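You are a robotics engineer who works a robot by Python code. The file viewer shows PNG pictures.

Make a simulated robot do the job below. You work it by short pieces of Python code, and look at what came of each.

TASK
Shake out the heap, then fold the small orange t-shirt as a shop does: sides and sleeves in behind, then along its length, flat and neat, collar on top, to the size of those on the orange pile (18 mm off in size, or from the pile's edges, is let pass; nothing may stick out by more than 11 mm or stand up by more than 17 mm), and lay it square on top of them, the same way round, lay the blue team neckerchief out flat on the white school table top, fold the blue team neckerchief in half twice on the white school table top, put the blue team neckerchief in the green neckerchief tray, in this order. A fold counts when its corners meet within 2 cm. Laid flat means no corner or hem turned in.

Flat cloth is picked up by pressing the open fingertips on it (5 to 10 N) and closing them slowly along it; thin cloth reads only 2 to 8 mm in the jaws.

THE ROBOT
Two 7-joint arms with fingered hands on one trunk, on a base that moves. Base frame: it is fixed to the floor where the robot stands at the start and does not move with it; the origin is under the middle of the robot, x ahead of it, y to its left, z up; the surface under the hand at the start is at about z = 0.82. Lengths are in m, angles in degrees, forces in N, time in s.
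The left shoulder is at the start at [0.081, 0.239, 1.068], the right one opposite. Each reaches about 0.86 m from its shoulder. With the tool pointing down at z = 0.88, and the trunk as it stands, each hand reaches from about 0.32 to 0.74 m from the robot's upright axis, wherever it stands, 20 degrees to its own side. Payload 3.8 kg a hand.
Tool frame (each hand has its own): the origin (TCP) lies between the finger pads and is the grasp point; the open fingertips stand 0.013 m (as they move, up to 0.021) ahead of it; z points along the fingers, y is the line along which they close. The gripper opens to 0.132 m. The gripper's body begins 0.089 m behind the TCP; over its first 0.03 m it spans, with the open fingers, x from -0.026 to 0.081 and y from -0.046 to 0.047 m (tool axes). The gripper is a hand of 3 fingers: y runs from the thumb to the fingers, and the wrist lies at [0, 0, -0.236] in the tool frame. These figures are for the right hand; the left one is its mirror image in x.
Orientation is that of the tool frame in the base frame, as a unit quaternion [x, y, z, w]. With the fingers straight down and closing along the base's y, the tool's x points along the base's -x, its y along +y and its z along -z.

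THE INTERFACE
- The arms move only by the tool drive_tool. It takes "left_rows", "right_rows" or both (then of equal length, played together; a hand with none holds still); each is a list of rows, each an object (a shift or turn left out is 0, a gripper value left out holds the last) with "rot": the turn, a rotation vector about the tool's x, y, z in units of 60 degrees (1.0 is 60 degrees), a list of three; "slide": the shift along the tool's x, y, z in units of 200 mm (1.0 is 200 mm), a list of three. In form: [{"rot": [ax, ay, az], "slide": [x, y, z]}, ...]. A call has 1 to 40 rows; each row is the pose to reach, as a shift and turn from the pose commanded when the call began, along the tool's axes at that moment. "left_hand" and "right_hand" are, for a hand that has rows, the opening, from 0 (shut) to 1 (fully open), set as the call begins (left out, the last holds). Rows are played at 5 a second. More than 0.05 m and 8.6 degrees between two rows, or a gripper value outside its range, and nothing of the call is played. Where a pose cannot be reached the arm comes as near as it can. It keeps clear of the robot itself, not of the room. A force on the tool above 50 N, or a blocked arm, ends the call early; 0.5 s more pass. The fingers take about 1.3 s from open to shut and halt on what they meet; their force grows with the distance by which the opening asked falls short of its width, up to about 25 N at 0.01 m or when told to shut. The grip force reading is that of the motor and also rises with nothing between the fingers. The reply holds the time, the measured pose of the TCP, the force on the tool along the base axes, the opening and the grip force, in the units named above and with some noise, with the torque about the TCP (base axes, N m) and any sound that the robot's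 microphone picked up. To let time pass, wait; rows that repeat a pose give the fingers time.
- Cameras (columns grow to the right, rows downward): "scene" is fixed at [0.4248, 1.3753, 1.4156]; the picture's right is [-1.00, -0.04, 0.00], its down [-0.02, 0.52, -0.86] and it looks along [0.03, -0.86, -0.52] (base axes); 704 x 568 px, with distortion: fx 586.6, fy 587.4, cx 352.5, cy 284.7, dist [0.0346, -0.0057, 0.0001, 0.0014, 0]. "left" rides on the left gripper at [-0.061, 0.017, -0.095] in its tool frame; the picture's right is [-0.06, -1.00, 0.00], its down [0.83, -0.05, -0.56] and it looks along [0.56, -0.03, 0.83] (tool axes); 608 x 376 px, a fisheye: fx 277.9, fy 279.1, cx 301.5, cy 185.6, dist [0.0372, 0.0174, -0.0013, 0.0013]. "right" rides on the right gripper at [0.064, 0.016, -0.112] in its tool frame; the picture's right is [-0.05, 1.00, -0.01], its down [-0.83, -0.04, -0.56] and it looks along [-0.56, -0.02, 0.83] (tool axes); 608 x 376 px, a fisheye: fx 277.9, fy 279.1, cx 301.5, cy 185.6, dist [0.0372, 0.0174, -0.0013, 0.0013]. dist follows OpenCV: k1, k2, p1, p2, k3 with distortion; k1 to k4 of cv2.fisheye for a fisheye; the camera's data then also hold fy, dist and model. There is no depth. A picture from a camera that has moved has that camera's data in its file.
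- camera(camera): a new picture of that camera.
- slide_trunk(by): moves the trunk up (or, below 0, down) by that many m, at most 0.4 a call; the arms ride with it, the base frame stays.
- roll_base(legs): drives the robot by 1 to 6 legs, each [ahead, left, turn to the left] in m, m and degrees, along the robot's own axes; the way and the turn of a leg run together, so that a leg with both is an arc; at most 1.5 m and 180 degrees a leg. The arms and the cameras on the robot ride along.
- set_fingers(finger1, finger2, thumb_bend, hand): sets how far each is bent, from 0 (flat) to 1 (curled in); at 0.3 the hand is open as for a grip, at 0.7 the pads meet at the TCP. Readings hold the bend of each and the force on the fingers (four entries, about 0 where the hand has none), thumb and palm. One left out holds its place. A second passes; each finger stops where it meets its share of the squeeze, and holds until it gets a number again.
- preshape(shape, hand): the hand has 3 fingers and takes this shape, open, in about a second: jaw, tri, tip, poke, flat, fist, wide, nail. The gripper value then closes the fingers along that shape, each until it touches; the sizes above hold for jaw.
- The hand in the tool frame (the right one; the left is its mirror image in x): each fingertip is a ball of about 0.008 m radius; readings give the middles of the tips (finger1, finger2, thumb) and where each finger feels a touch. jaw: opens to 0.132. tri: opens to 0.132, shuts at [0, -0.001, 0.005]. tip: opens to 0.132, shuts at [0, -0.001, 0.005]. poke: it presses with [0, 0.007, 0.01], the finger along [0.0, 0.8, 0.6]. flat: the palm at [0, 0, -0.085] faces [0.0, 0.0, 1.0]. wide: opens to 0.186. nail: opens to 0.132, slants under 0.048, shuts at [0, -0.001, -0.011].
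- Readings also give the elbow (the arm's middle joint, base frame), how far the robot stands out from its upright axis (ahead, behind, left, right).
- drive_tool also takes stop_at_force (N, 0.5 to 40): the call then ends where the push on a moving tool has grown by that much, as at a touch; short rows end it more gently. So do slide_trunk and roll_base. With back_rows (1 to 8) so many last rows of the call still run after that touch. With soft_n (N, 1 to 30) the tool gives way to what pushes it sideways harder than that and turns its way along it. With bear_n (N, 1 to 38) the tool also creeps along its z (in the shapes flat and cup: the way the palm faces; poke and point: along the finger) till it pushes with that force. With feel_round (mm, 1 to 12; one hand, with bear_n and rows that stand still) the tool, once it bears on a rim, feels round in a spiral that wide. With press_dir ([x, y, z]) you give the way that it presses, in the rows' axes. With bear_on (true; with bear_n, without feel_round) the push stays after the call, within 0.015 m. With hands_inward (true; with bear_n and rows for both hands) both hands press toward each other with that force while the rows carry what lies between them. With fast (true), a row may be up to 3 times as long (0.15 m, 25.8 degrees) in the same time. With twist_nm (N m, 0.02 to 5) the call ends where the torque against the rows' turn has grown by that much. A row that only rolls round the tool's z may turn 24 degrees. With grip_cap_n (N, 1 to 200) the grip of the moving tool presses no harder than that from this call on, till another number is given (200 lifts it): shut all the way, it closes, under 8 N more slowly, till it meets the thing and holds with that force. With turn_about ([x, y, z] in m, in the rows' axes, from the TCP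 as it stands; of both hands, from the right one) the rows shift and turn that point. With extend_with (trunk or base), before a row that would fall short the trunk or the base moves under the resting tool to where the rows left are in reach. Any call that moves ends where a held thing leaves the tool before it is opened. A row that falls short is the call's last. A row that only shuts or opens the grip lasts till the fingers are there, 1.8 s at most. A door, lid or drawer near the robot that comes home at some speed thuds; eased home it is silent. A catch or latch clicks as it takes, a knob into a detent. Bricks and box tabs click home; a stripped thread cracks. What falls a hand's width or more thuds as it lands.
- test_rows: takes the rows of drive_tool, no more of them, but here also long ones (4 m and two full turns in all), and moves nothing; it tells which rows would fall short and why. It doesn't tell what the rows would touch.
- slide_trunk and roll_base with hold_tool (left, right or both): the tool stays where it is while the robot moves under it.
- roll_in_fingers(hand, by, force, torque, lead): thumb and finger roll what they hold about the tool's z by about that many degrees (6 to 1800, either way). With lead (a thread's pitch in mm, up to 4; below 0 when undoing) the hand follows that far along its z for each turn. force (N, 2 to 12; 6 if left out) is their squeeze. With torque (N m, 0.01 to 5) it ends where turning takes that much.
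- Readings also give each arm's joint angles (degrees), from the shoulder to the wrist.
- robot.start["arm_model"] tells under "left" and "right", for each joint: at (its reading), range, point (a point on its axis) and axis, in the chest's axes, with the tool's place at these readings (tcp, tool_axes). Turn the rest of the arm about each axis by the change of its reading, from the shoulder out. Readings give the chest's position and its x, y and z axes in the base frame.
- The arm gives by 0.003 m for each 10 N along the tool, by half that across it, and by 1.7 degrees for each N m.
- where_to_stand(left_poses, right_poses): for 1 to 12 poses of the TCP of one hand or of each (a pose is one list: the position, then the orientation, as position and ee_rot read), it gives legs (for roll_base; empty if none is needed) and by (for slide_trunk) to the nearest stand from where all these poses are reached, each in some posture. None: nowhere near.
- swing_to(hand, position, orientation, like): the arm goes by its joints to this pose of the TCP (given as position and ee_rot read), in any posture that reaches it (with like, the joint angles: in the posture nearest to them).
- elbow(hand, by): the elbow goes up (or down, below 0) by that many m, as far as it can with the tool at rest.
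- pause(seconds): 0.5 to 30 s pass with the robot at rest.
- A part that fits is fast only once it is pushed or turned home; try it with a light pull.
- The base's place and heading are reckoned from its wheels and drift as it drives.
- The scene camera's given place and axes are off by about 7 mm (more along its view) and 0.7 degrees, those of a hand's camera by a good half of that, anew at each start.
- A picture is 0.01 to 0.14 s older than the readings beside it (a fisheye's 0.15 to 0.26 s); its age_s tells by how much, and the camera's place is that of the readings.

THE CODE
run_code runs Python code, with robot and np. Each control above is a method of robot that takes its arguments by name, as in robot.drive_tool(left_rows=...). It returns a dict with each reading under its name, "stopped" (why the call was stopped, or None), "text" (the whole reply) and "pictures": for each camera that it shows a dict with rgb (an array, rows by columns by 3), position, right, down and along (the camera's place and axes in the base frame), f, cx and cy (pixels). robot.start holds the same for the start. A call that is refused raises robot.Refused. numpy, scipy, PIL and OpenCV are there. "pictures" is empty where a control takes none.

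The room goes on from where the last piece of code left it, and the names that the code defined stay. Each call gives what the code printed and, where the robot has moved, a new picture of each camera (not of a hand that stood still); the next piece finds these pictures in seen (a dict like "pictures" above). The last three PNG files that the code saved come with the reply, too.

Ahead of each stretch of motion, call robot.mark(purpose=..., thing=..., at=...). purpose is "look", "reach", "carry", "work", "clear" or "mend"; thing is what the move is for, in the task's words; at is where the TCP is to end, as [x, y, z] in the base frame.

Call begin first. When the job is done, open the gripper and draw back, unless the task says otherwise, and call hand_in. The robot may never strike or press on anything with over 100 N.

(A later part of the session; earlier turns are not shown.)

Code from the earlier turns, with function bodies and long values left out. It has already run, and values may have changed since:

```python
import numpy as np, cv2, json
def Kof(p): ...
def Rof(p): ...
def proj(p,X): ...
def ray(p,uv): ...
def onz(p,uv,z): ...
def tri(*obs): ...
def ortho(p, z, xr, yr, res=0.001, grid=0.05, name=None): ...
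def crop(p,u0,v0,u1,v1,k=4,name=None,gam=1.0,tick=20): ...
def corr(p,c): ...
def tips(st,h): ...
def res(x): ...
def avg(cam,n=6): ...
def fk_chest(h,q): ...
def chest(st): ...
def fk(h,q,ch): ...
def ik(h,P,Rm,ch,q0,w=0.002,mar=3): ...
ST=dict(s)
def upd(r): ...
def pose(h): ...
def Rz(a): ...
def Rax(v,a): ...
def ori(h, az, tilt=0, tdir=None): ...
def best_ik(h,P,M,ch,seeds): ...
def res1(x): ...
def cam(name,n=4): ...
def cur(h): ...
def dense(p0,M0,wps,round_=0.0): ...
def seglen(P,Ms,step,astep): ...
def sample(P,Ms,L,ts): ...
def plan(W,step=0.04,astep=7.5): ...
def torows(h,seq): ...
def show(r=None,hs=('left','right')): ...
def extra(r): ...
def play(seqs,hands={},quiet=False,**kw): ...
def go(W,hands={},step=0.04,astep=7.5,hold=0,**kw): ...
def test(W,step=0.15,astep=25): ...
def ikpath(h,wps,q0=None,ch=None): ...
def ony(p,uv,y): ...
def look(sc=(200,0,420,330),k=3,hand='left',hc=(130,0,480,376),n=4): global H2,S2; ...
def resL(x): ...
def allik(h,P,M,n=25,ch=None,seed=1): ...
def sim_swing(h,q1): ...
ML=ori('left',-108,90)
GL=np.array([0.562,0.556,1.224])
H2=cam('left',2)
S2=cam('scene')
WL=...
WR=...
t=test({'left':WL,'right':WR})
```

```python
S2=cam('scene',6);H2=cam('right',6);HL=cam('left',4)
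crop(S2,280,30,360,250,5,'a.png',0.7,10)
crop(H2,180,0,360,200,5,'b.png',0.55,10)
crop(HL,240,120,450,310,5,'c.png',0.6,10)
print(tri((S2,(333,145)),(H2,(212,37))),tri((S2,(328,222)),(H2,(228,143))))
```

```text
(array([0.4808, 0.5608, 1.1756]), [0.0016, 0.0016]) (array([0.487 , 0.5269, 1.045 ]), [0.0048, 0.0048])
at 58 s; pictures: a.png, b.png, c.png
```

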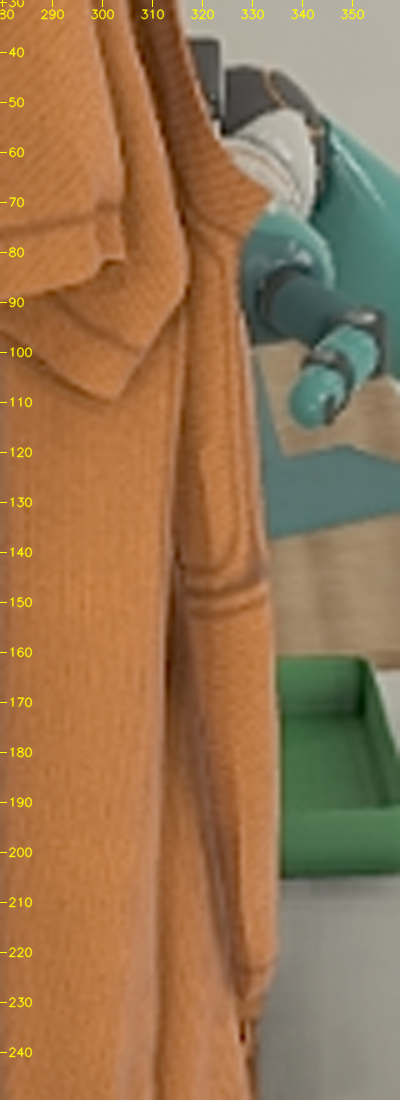

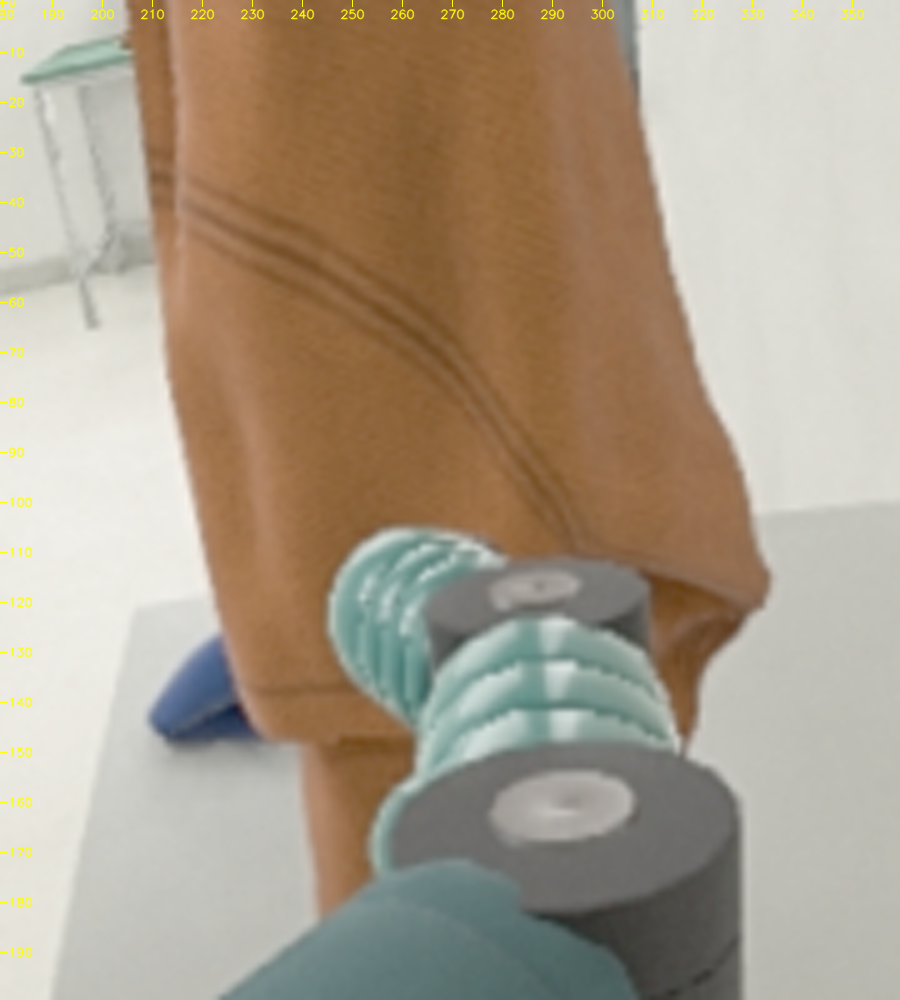

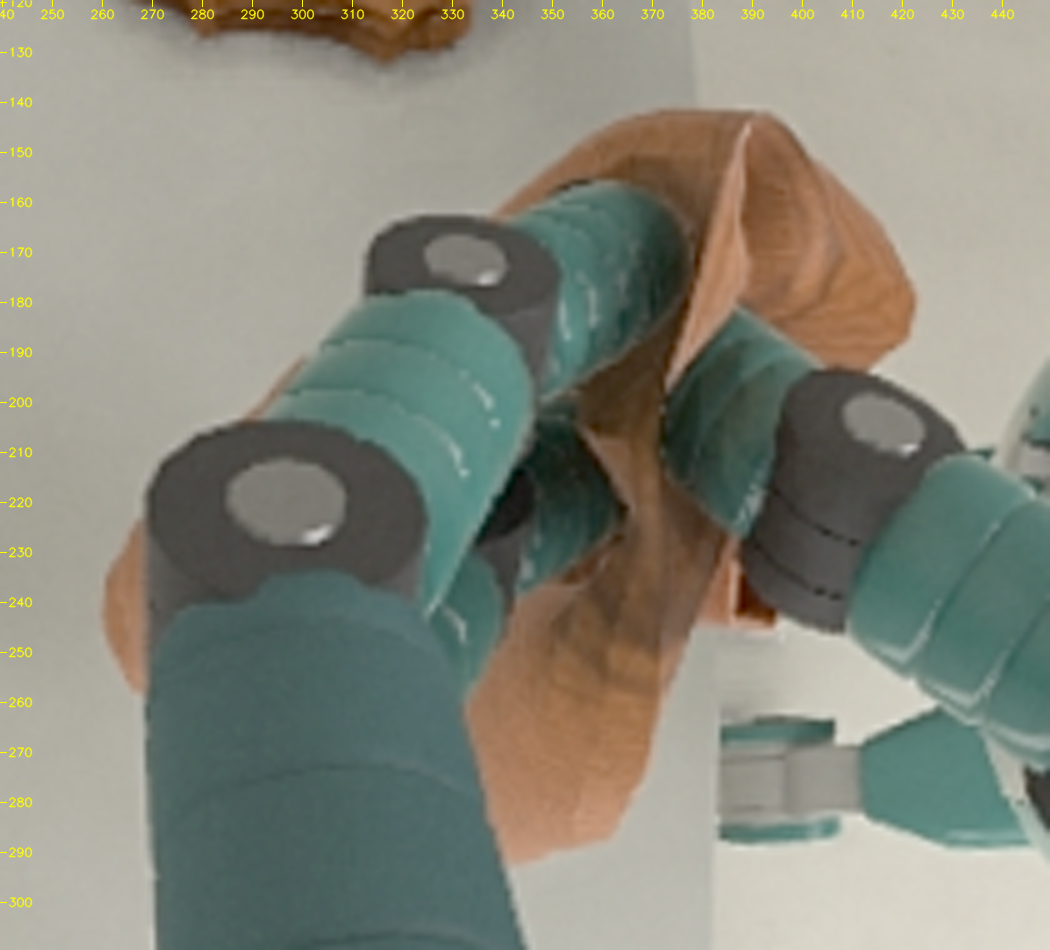

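```python
ML0=cur('left')[1]
WL=[([0.60,0.58,1.41],Rz(45)@ML0),([0.65,0.58,1.41],Rz(95)@ML0)]
ikpath('left',WL)
for roll in(-180,0):
    WR=[([0.54,0.38,1.18],ori('right',-90+(roll+90)*0.5-25,80,65)),([0.575,0.45,1.20],ori('right',35+roll,78,35))]
    print(roll);ikpath('right',plan({'right':WR},0.15,25)['right'])
    test({'left':WL,'right':WR})
```

```text
[0.6  0.58 1.41] [167.  51. -82.  52. -59.  83. -86.] 0.0 0.0
[0.65 0.58 1.41] [ 167.   21.  -66.   21. -113.   99.  -55.] 0.0 0.0
-180
[0.528 0.349 1.174] [ 38.  88.  20. 114. 150. -51.  64.] 0.0 0.0
[0.535 0.368 1.178] [ 27.  96.  28. 121. 146. -36.  88.] 0.0 0.0
[0.545 0.39  1.183] [ 21. 105.  34. 126. 126. -26. 120.] 0.0 0.0
[0.56  0.42  1.191] [ 20. 118.  37. 130.  84. -23. 154.] 0.0 0.0
[0.575 0.45  1.2  ] [-14. 127.  75. 131.  55. -43. 169.] 0.0 0.0
every row is in reach
left fingertips at the last pose, as now bent (base frame): [[0.66, 0.588, 1.415], [0.645, 0.582, 1.398], [0.654, 0.575, 1.408]]
right fingertips at the last pose, as now bent (base frame): [[0.607, 0.421, 1.211], [0.602, 0.417, 1.188], [0.553, 0.489, 1.199]]
0
[0.529 0.354 1.175] [ 47.  84.  19. 115. 136. -57.  40.] 0.0 0.0
[0.539 0.377 1.179] [ 44.  87.  20. 124. 119. -43.  38.] 0.0 0.0
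[0.545 0.39  1.183] [ 54.  92.  12. 125. 113. -43.  27.] 0.0 0.0
[0.551 0.402 1.186] [ 69.  93.  -0. 126. 103. -48.  18.] 0.0 0.0
[0.557 0.414 1.19 ] [ 83.  89. -10. 129.  92. -56.   9.] 0.0 0.0
[0.563 0.426 1.193] [ 92.  86. -17. 132.  80. -62.  -2.] 0.0 0.0
[0.569 0.438 1.197] [ 98.  83. -24. 135.  69. -67. -14.] 0.0 0.0
[0.575 0.45  1.2  ] [102.  80. -30. 138.  57. -69. -27.] 0.0 0.0
every row is in reach
left fingertips at the last pose, as now bent (base frame): [[0.66, 0.588, 1.415], [0.645, 0.582, 1.398], [0.654, 0.575, 1.408]]
right fingertips at the last pose, as now bent (base frame): [[0.554, 0.488, 1.187], [0.557, 0.49, 1.211], [0.604, 0.417, 1.2]]
at 58 s; pictures: scene
```

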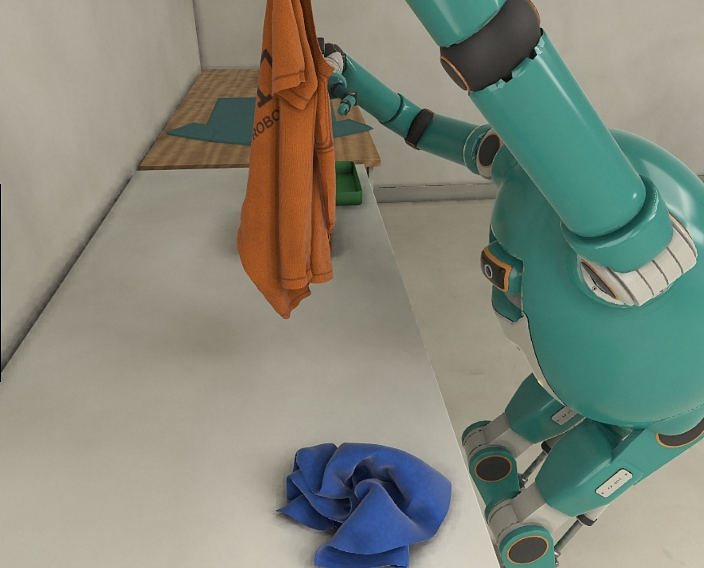

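```python
WL=[([0.60,0.58,1.41],Rz(50)@ML0),([0.65,0.59,1.40],Rz(100)@ML0)]
WR=[([0.54,0.38,1.18],ori('right',-30,82,65)),([0.58,0.455,1.185],ori('right',40,85,40))]
t=test({'left':WL,'right':WR})
if 'every row' in t['text']:
    robot.mark(purpose='reach',thing='right shoulder of the small orange t-shirt',at=[0.69,0.54,1.18])
    r=go({'left':WL,'right':WR},{'right':0.05},step=0.03,astep=7.5)
    look(sc=(140,0,380,330),hand='right')
```

```text
every row is in reach
left fingertips at the last pose, as now bent (base frame): [[0.66, 0.599, 1.405], [0.645, 0.592, 1.388], [0.654, 0.585, 1.398]]
right fingertips at the last pose, as now bent (base frame): [[0.557, 0.492, 1.173], [0.557, 0.493, 1.197], [0.612, 0.425, 1.185]]
  > left joints allow a turn about the tool's z of: [120.0, -220.0]
  > right joints allow a turn about the tool's z of: [270.0, -160.0]
left [0.6495 0.5895 1.4005] z [ 0.73  0.22 -0.64] y [-0.28  0.96 -0.  ] w 0.0 gf 25.0 F [-0.7, -0.5, -0.8] q [168.1, 24.5, -80.0, 27.2, -100.5, 98.5, -47.8]
right [0.5802 0.4562 1.1852] z [ 0.76  0.64 -0.08] y [-0.64  0.77 -0.01] w 0.0493 gf 0.0 F [-1.9, -1.4, -1.7] q [85.9, 78.2, -21.6, 139.8, 46.3, -59.0, -29.1]
at 64 s; pictures: scene, right, left, a.png, b.png
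```

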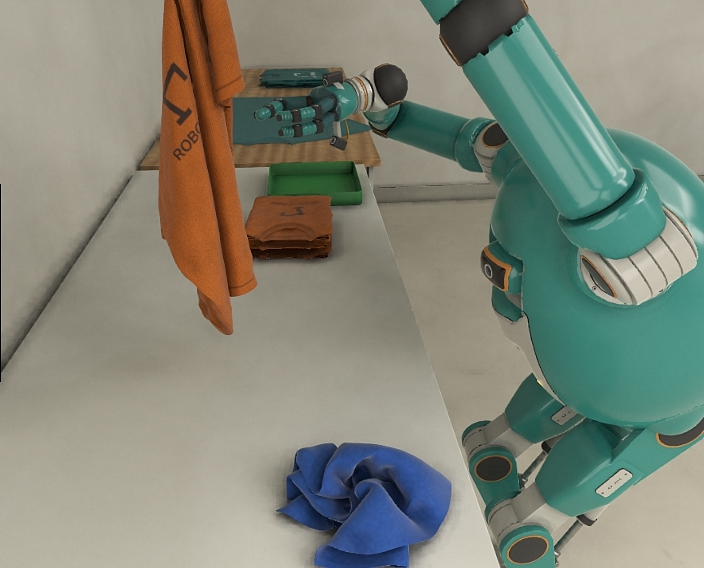

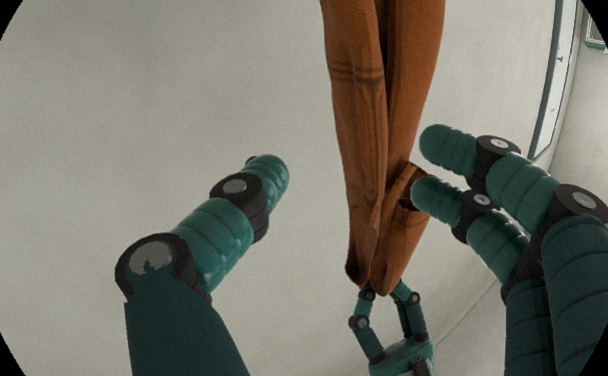

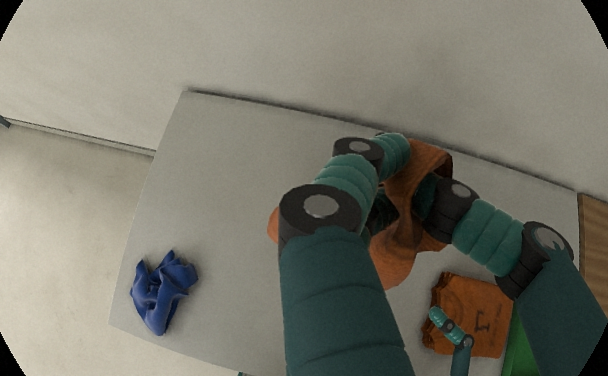

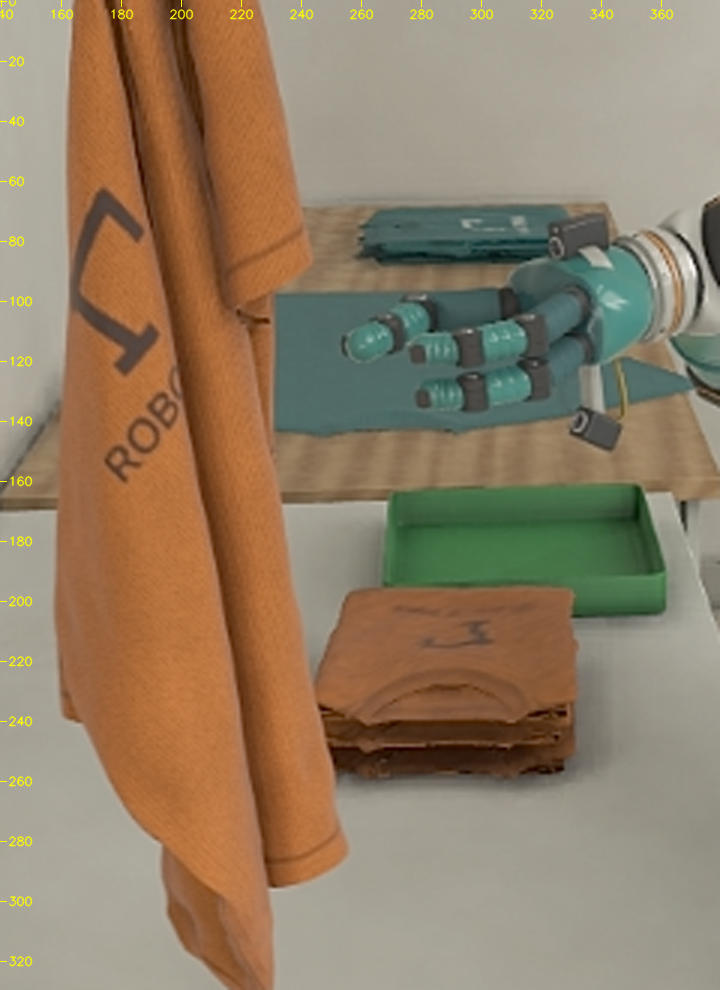

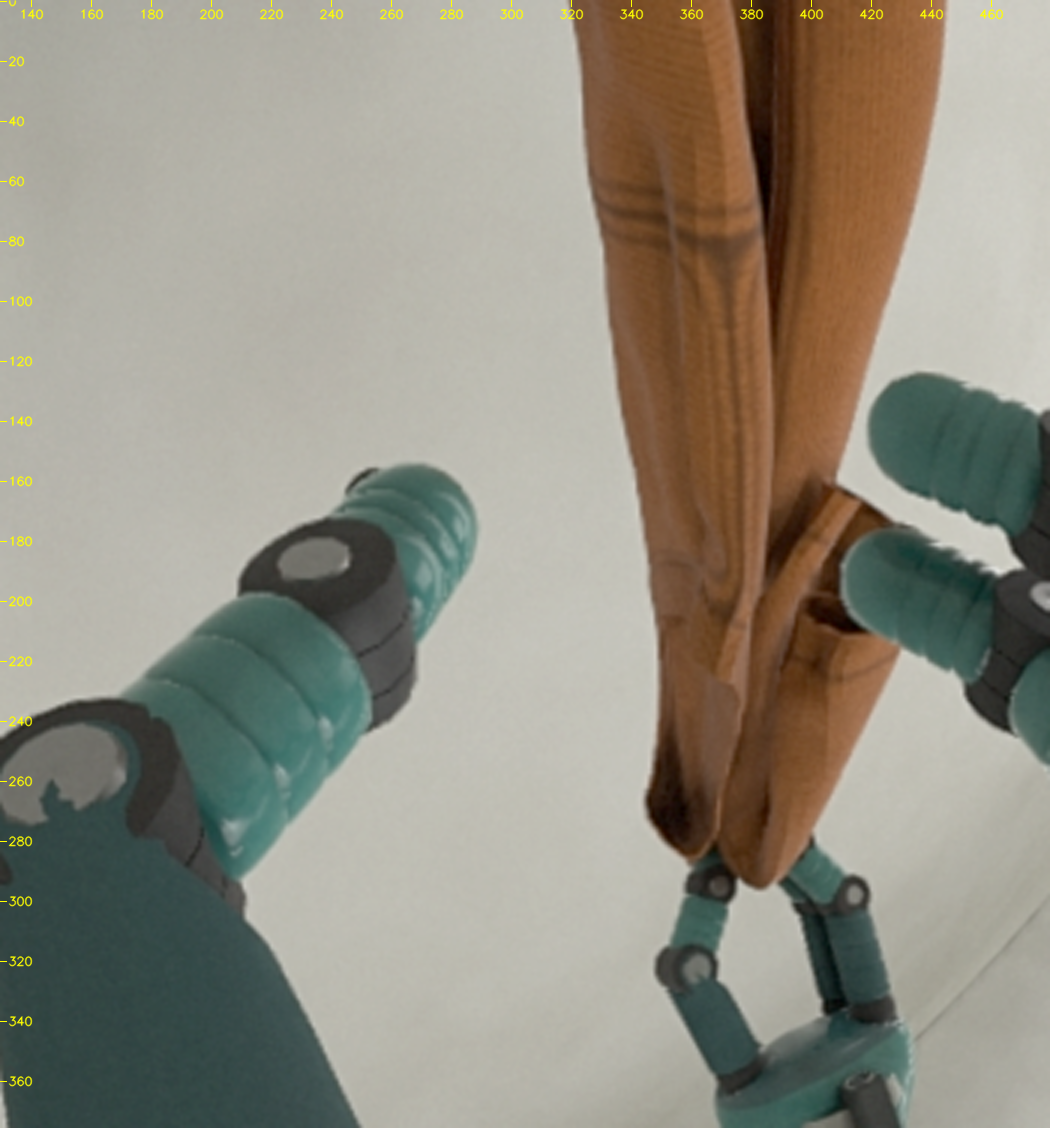

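```python
S2=cam('scene',4);H2=cam('right',4)
crop(S2,200,50,260,180,8,'a.png',0.7,10)
crop(H2,310,0,450,250,4,'b.png',0.55,10)
d=ray(H2,(374,79))[0];pts=H2['position']+np.outer([0.18,0.2,0.22,0.24,0.26],d);print(pts,proj(S2,pts))
print(proj(H2,tips(ST,'right')),proj(H2,tips(ST,'left')),proj(S2,tips(ST,'right')))
```

```text
[[0.6248 0.5306 1.1611]
 [0.6364 0.5466 1.1636]
 [0.6481 0.5627 1.1662]
 [0.6598 0.5787 1.1688]
 [0.6715 0.5947 1.1714]] [[235.6772 148.3821]
 [225.2116 149.8834]
 [214.368  151.4358]
 [203.1248 153.0418]
 [191.4587 154.7046]]
[[429.4366 137.5899]
 [419.4566 190.6735]
 [259.3055 174.0336]] [[368.5877 272.9692]
 [374.8071 272.8682]
 [367.4192 276.8257]] [[281.6956 132.2691]
 [279.6923 116.2667]
 [258.8337 115.09  ]]
at 65 s; pictures: a.png, b.png
```

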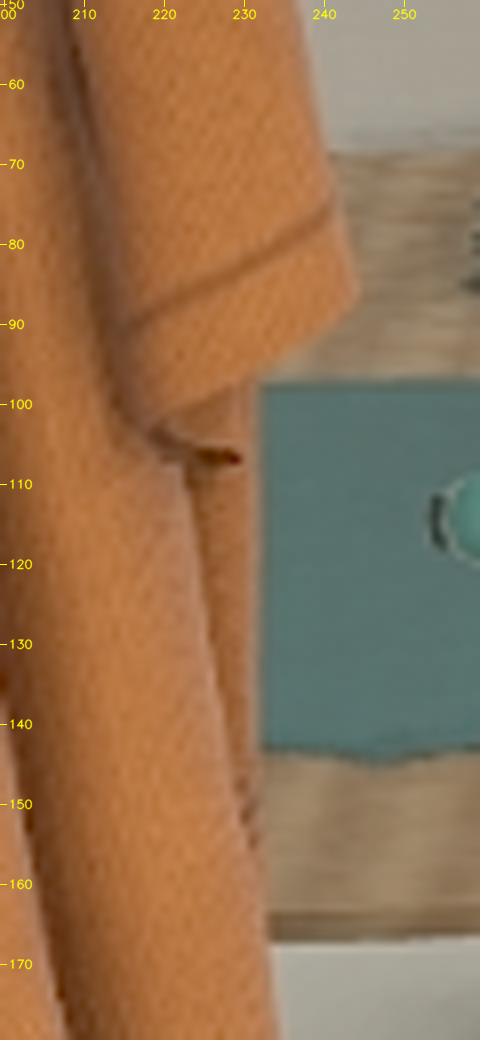

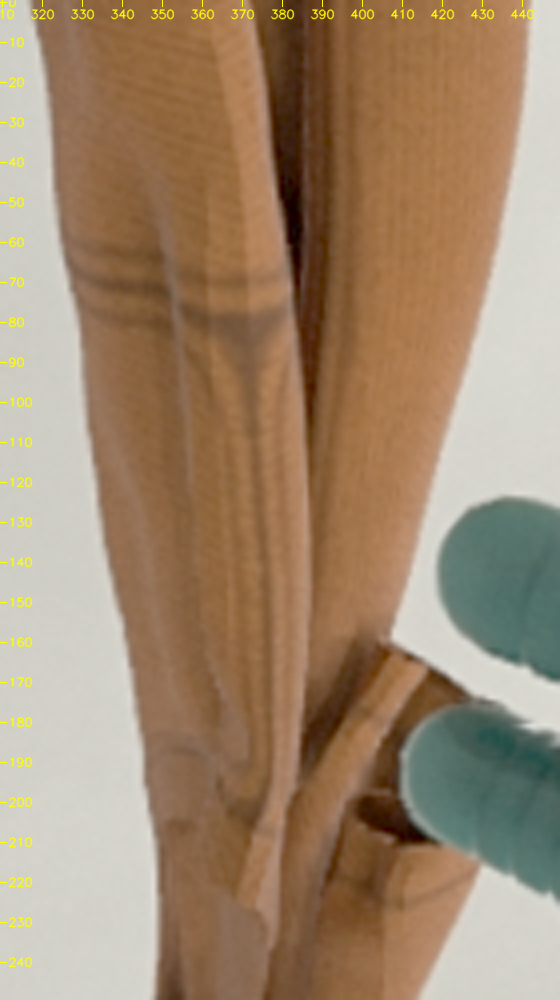

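```python
MR=ori('right',40,85,40);GR=np.array([0.646,0.549,1.176])
r=go({'right':[(GR-MR[:,2]*0.055,MR),(GR,MR)]},{'right':0.044},step=0.02)
look(sc=(160,40,340,220),k=5,hand='right',hc=(180,0,480,300),n=2)
print(proj(H2,[GR]))
```

```text
> right joints allow a turn about the tool's z of: [290.0, -210.0]
right [0.6467 0.5507 1.1762] z [ 0.76  0.64 -0.09] y [-0.64  0.76 -0.  ] w 0.0441 gf 0.2 F [-2.0, -1.8, -2.0] q [96.9, 57.2, -36.8, 123.5, 33.1, -62.2, -33.3]
[[340.6413 171.4773]]
at 67 s; pictures: scene, right, a.png, b.png
```

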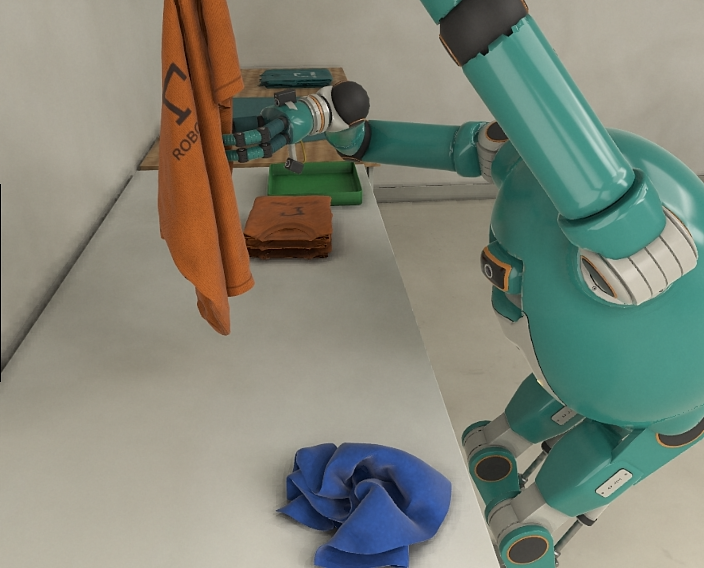

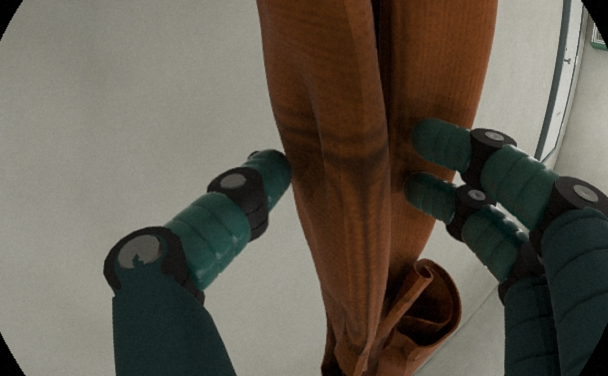

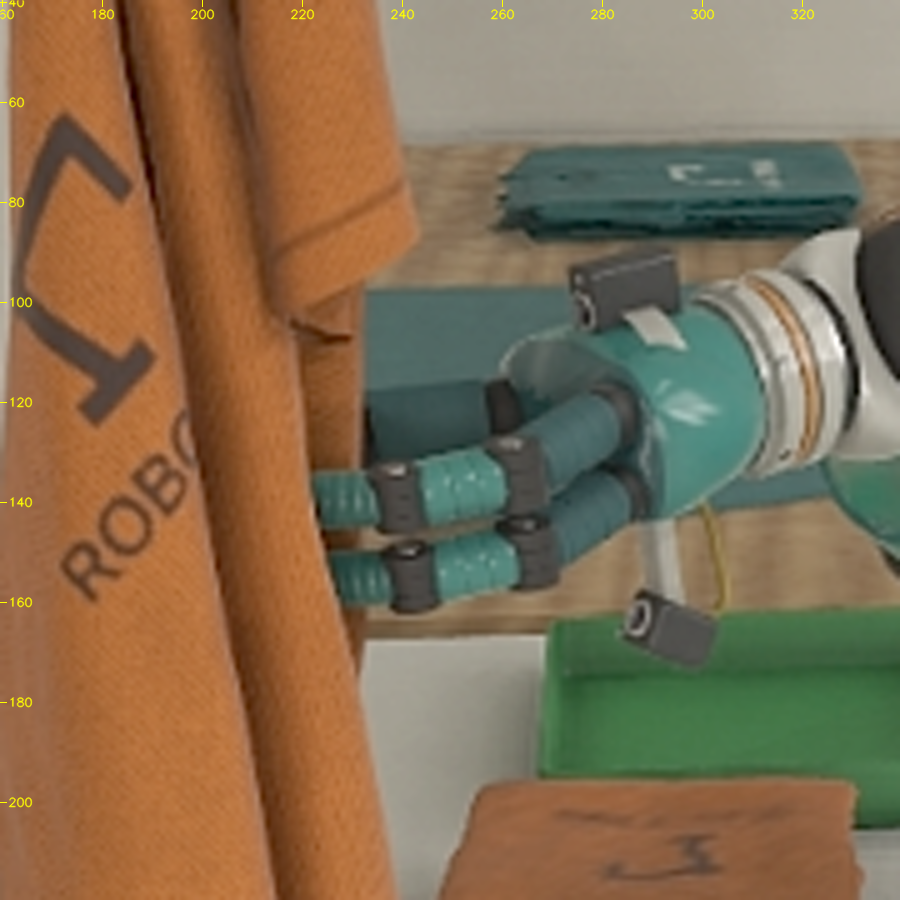

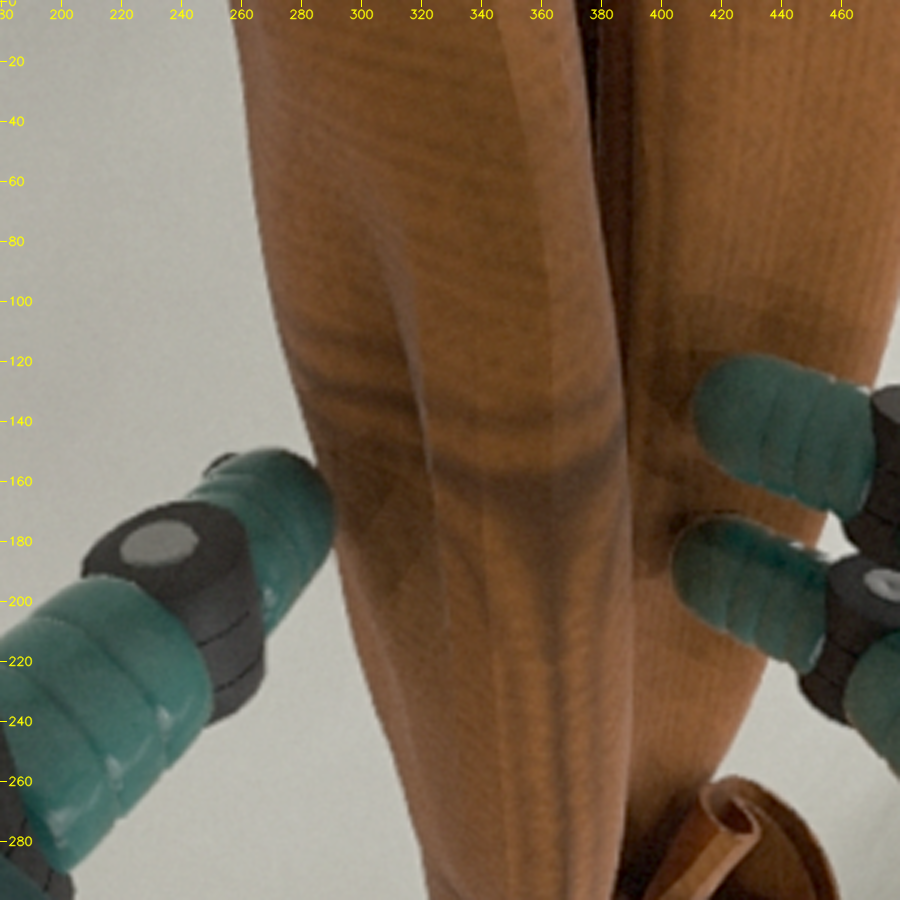

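```python
r=play({'right':[cur('right')]*3},{'right':0.0});print(ST['right_fingertips'])
HD=7.0;O=np.array([0.0528,0.4922,0])
def T(d,v,z): return O+Rz(HD)@np.array([d,v,z])   # d: ahead of the first stand, v: to its left
def Ti(P): return (np.array(P)-O)@Rz(HD)
WL=[(T(0.58,0.08,1.39),Rz(50)@ML0),(T(0.53,0.115,1.36),ori('left',97,45,-83))]
WR=[(T(0.57,-0.07,1.26),ori('right',65,62,65)),(T(0.53,-0.115,1.36),ori('right',97,45,97))]
ikpath('left',WL);ikpath('right',WR);t=test({'left':WL,'right':WR})
H2=cam('right',2);crop(H2,180,0,480,300,3,'b.png',0.6,20)
```

```text
> right joints allow a turn about the tool's z of: [290.0, -210.0]
right [0.6465 0.5503 1.1763] z [ 0.76  0.64 -0.08] y [-0.64  0.77 -0.  ] w 0.0164 gf 0.0 F [-2.2, -1.7, -1.9] q [96.9, 57.2, -36.8, 123.6, 33.1, -62.3, -33.3]
[[0.0124, 0.017, 0.0049], [-0.012, 0.0147, 0.0052], [-0.0005, -0.017, 0.0039]]
[0.619 0.642 1.39 ] [153.  55. -58.  57. -80.  91. -82.] 0.0 0.0
[0.565 0.671 1.36 ] [ 163.   48. -109.   22.  -13.  112. -146.] 0.001 0.4
[0.627 0.492 1.26 ] [109.  54. -15.  93.  89. -86. -84.] 0.0 0.0
[0.593 0.443 1.36 ] [ 161.   48. -100.   22.  160. -112. -144.] 0.001 0.4
every row is in reach
left fingertips at the last pose, as now bent (base frame): [[0.572, 0.659, 1.364], [0.566, 0.676, 1.348], [0.561, 0.667, 1.357]]
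right fingertips at the last pose, as now bent (base frame): [[0.578, 0.437, 1.349], [0.58, 0.454, 1.365], [0.606, 0.448, 1.358]]
at 68 s; pictures: scene, right, b.png
```

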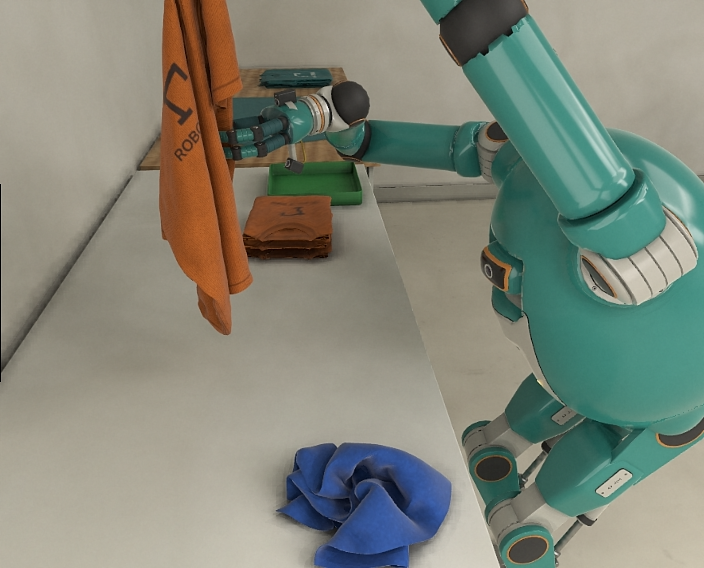

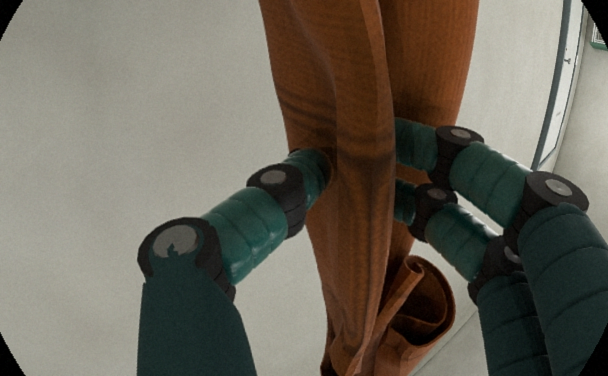

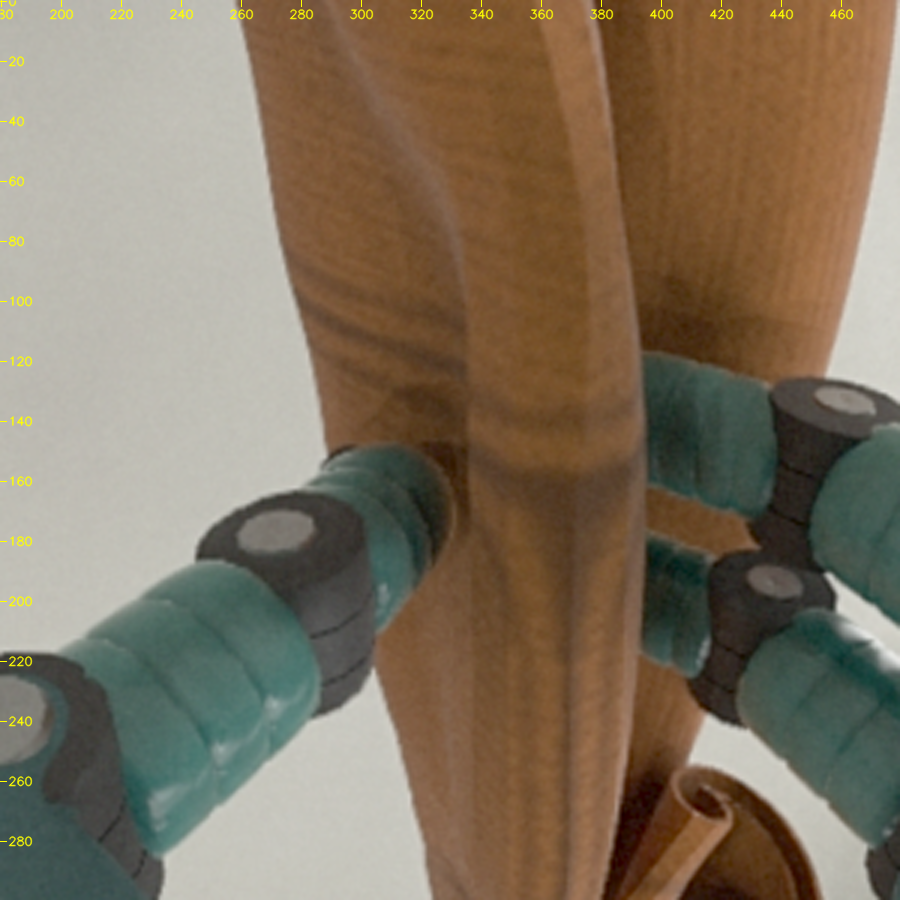

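```python
r=play({'right':[cur('right')]*2},{'right':0.0});print(ST['right_fingertips'],ST['right_finger forces'])
H2=cam('right',2);crop(H2,180,0,480,300,3,'b.png',0.6,20)
```

```text
> right joints allow a turn about the tool's z of: [290.0, -210.0]
right [0.6465 0.5504 1.1763] z [ 0.76  0.64 -0.08] y [-0.64  0.77 -0.  ] w 0.0 gf 24.7 F [-1.9, -1.7, -1.6] q [96.9, 57.2, -36.8, 123.6, 33.1, -62.3, -33.3]
[[0.0121, 0.0047, 0.006], [-0.0118, 0.0041, 0.0071], [-0.0006, -0.0061, 0.005]] [0.0, 0.0, 0.0, 0.0, 0.1, 0.0]
at 71 s; pictures: scene, right, b.png
```

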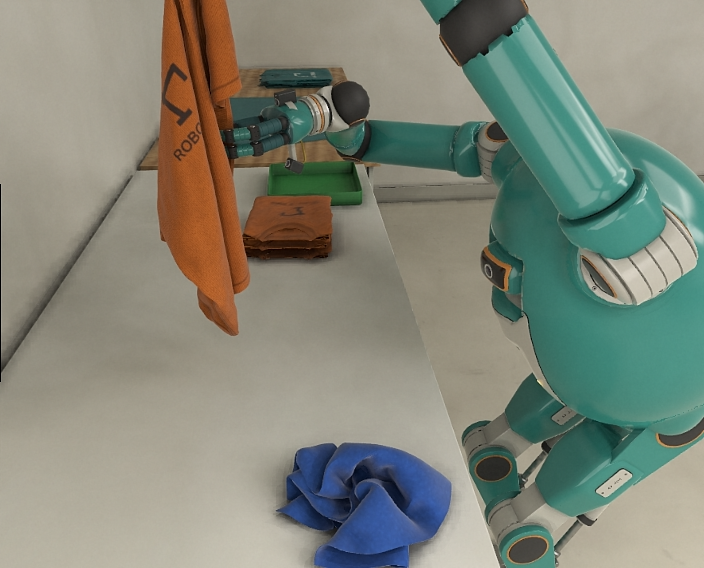

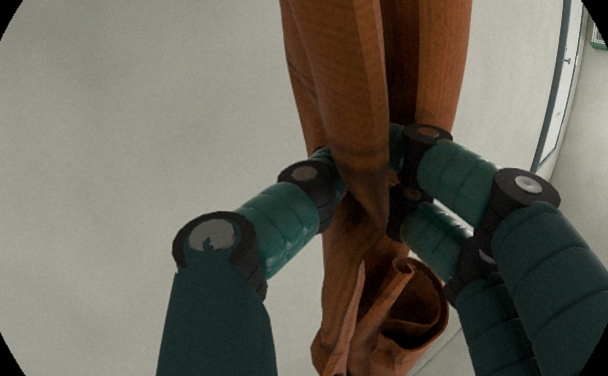

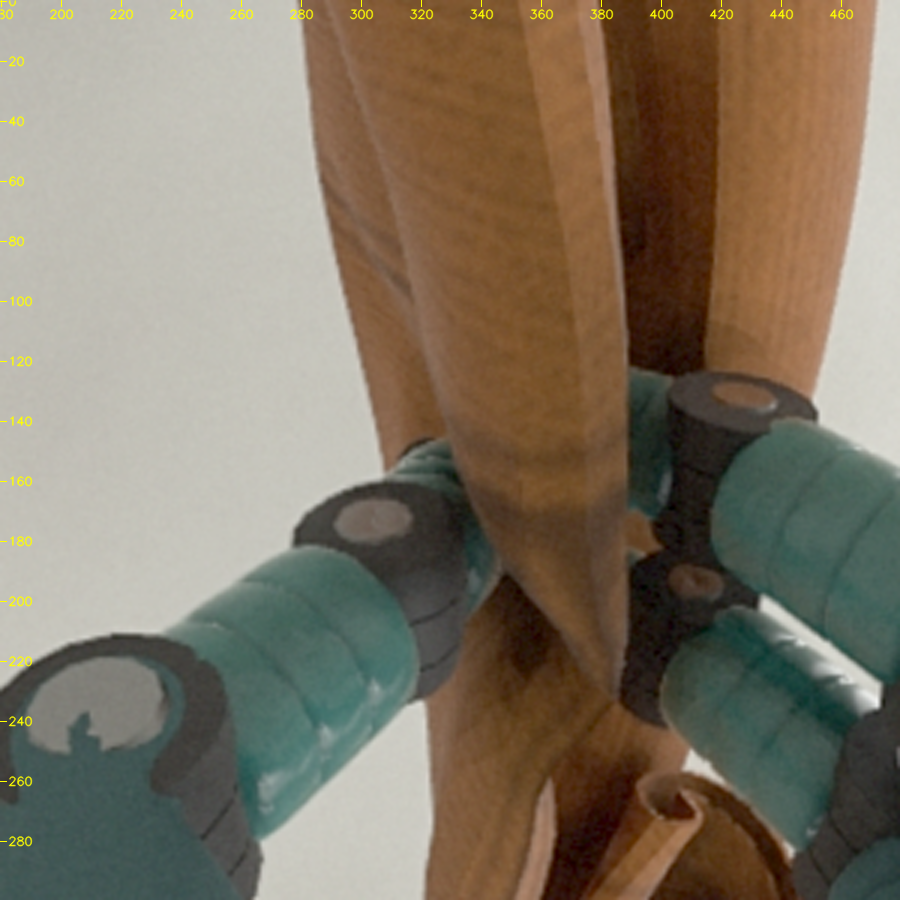

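```python
WL=[(T(0.59,0.08,1.39),Rz(55)@ML0),(T(0.56,0.112,1.35),ori('left',97,45,-40))]
WR=[(T(0.58,-0.07,1.26),ori('right',65,62,55)),(T(0.56,-0.112,1.35),ori('right',97,45,54))]
ikpath('left',WL);ikpath('right',WR);t=test({'left':WL,'right':WR})
if 'every row' in t['text']:
    robot.mark(purpose='work',thing='shake out the small orange t-shirt by its shoulders',at=T(0.56,-0.112,1.35).tolist())
    r=go({'left':WL,'right':WR},step=0.025,astep=7)
    look(sc=(140,0,400,370),hand=None)
```

```text
[0.629 0.644 1.39 ] [155.  54. -60.  57. -82.  91. -78.] 0.0 0.0
[0.595 0.672 1.35 ] [ 147.   61.  -53.   64.  -75.   96. -129.] 0.0 0.0
[0.637 0.493 1.26 ] [112.  57. -21.  97.  83. -83. -83.] 0.0 0.0
[0.622 0.449 1.35 ] [ 138.   52.  -29.   64.   87. -108. -127.] 0.0 0.0
every row is in reach
left fingertips at the last pose, as now bent (base frame): [[0.603, 0.66, 1.355], [0.6, 0.68, 1.341], [0.594, 0.668, 1.345]]
right fingertips at the last pose, as now bent (base frame): [[0.623, 0.444, 1.338], [0.618, 0.465, 1.35], [0.629, 0.453, 1.35]]
  > left joints allow a turn about the tool's z of: [40.0, -310.0]
  > right joints allow a turn about the tool's z of: [300.0, -40.0]
left [0.5951 0.6719 1.3495] z [ 0.54 -0.46 -0.7 ] y [0.84 0.25 0.49] w 0.0 gf 25.3 F [0.2, -0.5, -0.1] q [147.6, 61.3, -54.7, 64.6, -73.8, 95.1, -129.8]
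right [0.6216 0.4515 1.3502] z [ 0.42  0.57 -0.71] y [-0.87  0.04 -0.49] w 0.0 gf 24.9 F [-2.8, 3.6, -1.0] q [142.2, 56.4, -40.5, 64.3, 95.9, -102.0, -127.8]
at 74 s; pictures: scene, right, left, a.png
```

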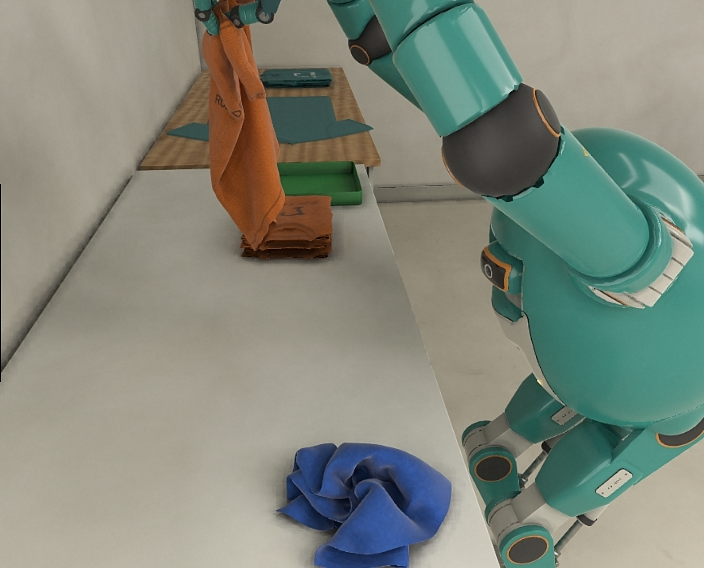

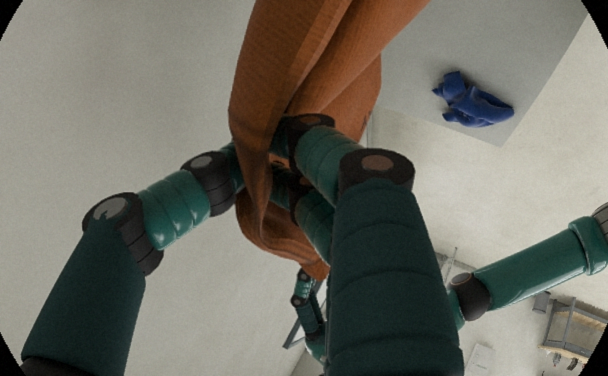

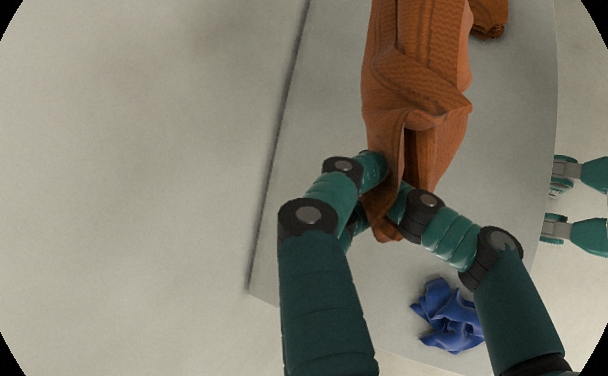

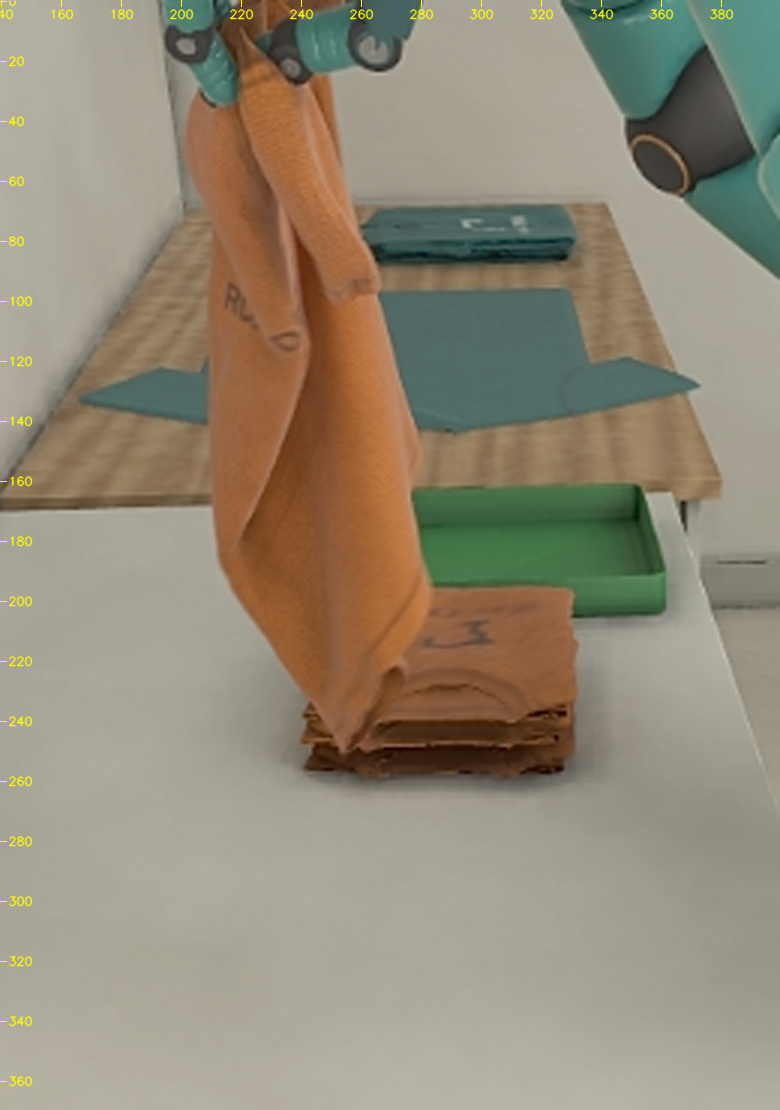

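```python
S2=cam('scene',6);HR=cam('right',4);HL=cam('left',4)
crop(S2,170,0,320,270,4,'a.png',0.75,20)
crop(HL,300,0,540,260,4,'b.png',0.65,20)
crop(HR,190,0,450,330,3,'c.png',0.55,20)
print(ony(S2,[(255,250),(215,180)],0.65),ony(S2,[(255,250),(215,180)],0.45))
```

```text
[[0.5846 0.65   1.0549]
 [0.6282 0.65   1.1558]] [[0.6281 0.45   0.9539]
 [0.6837 0.45   1.0826]]
at 77 s; pictures: a.png, b.png, c.png
```

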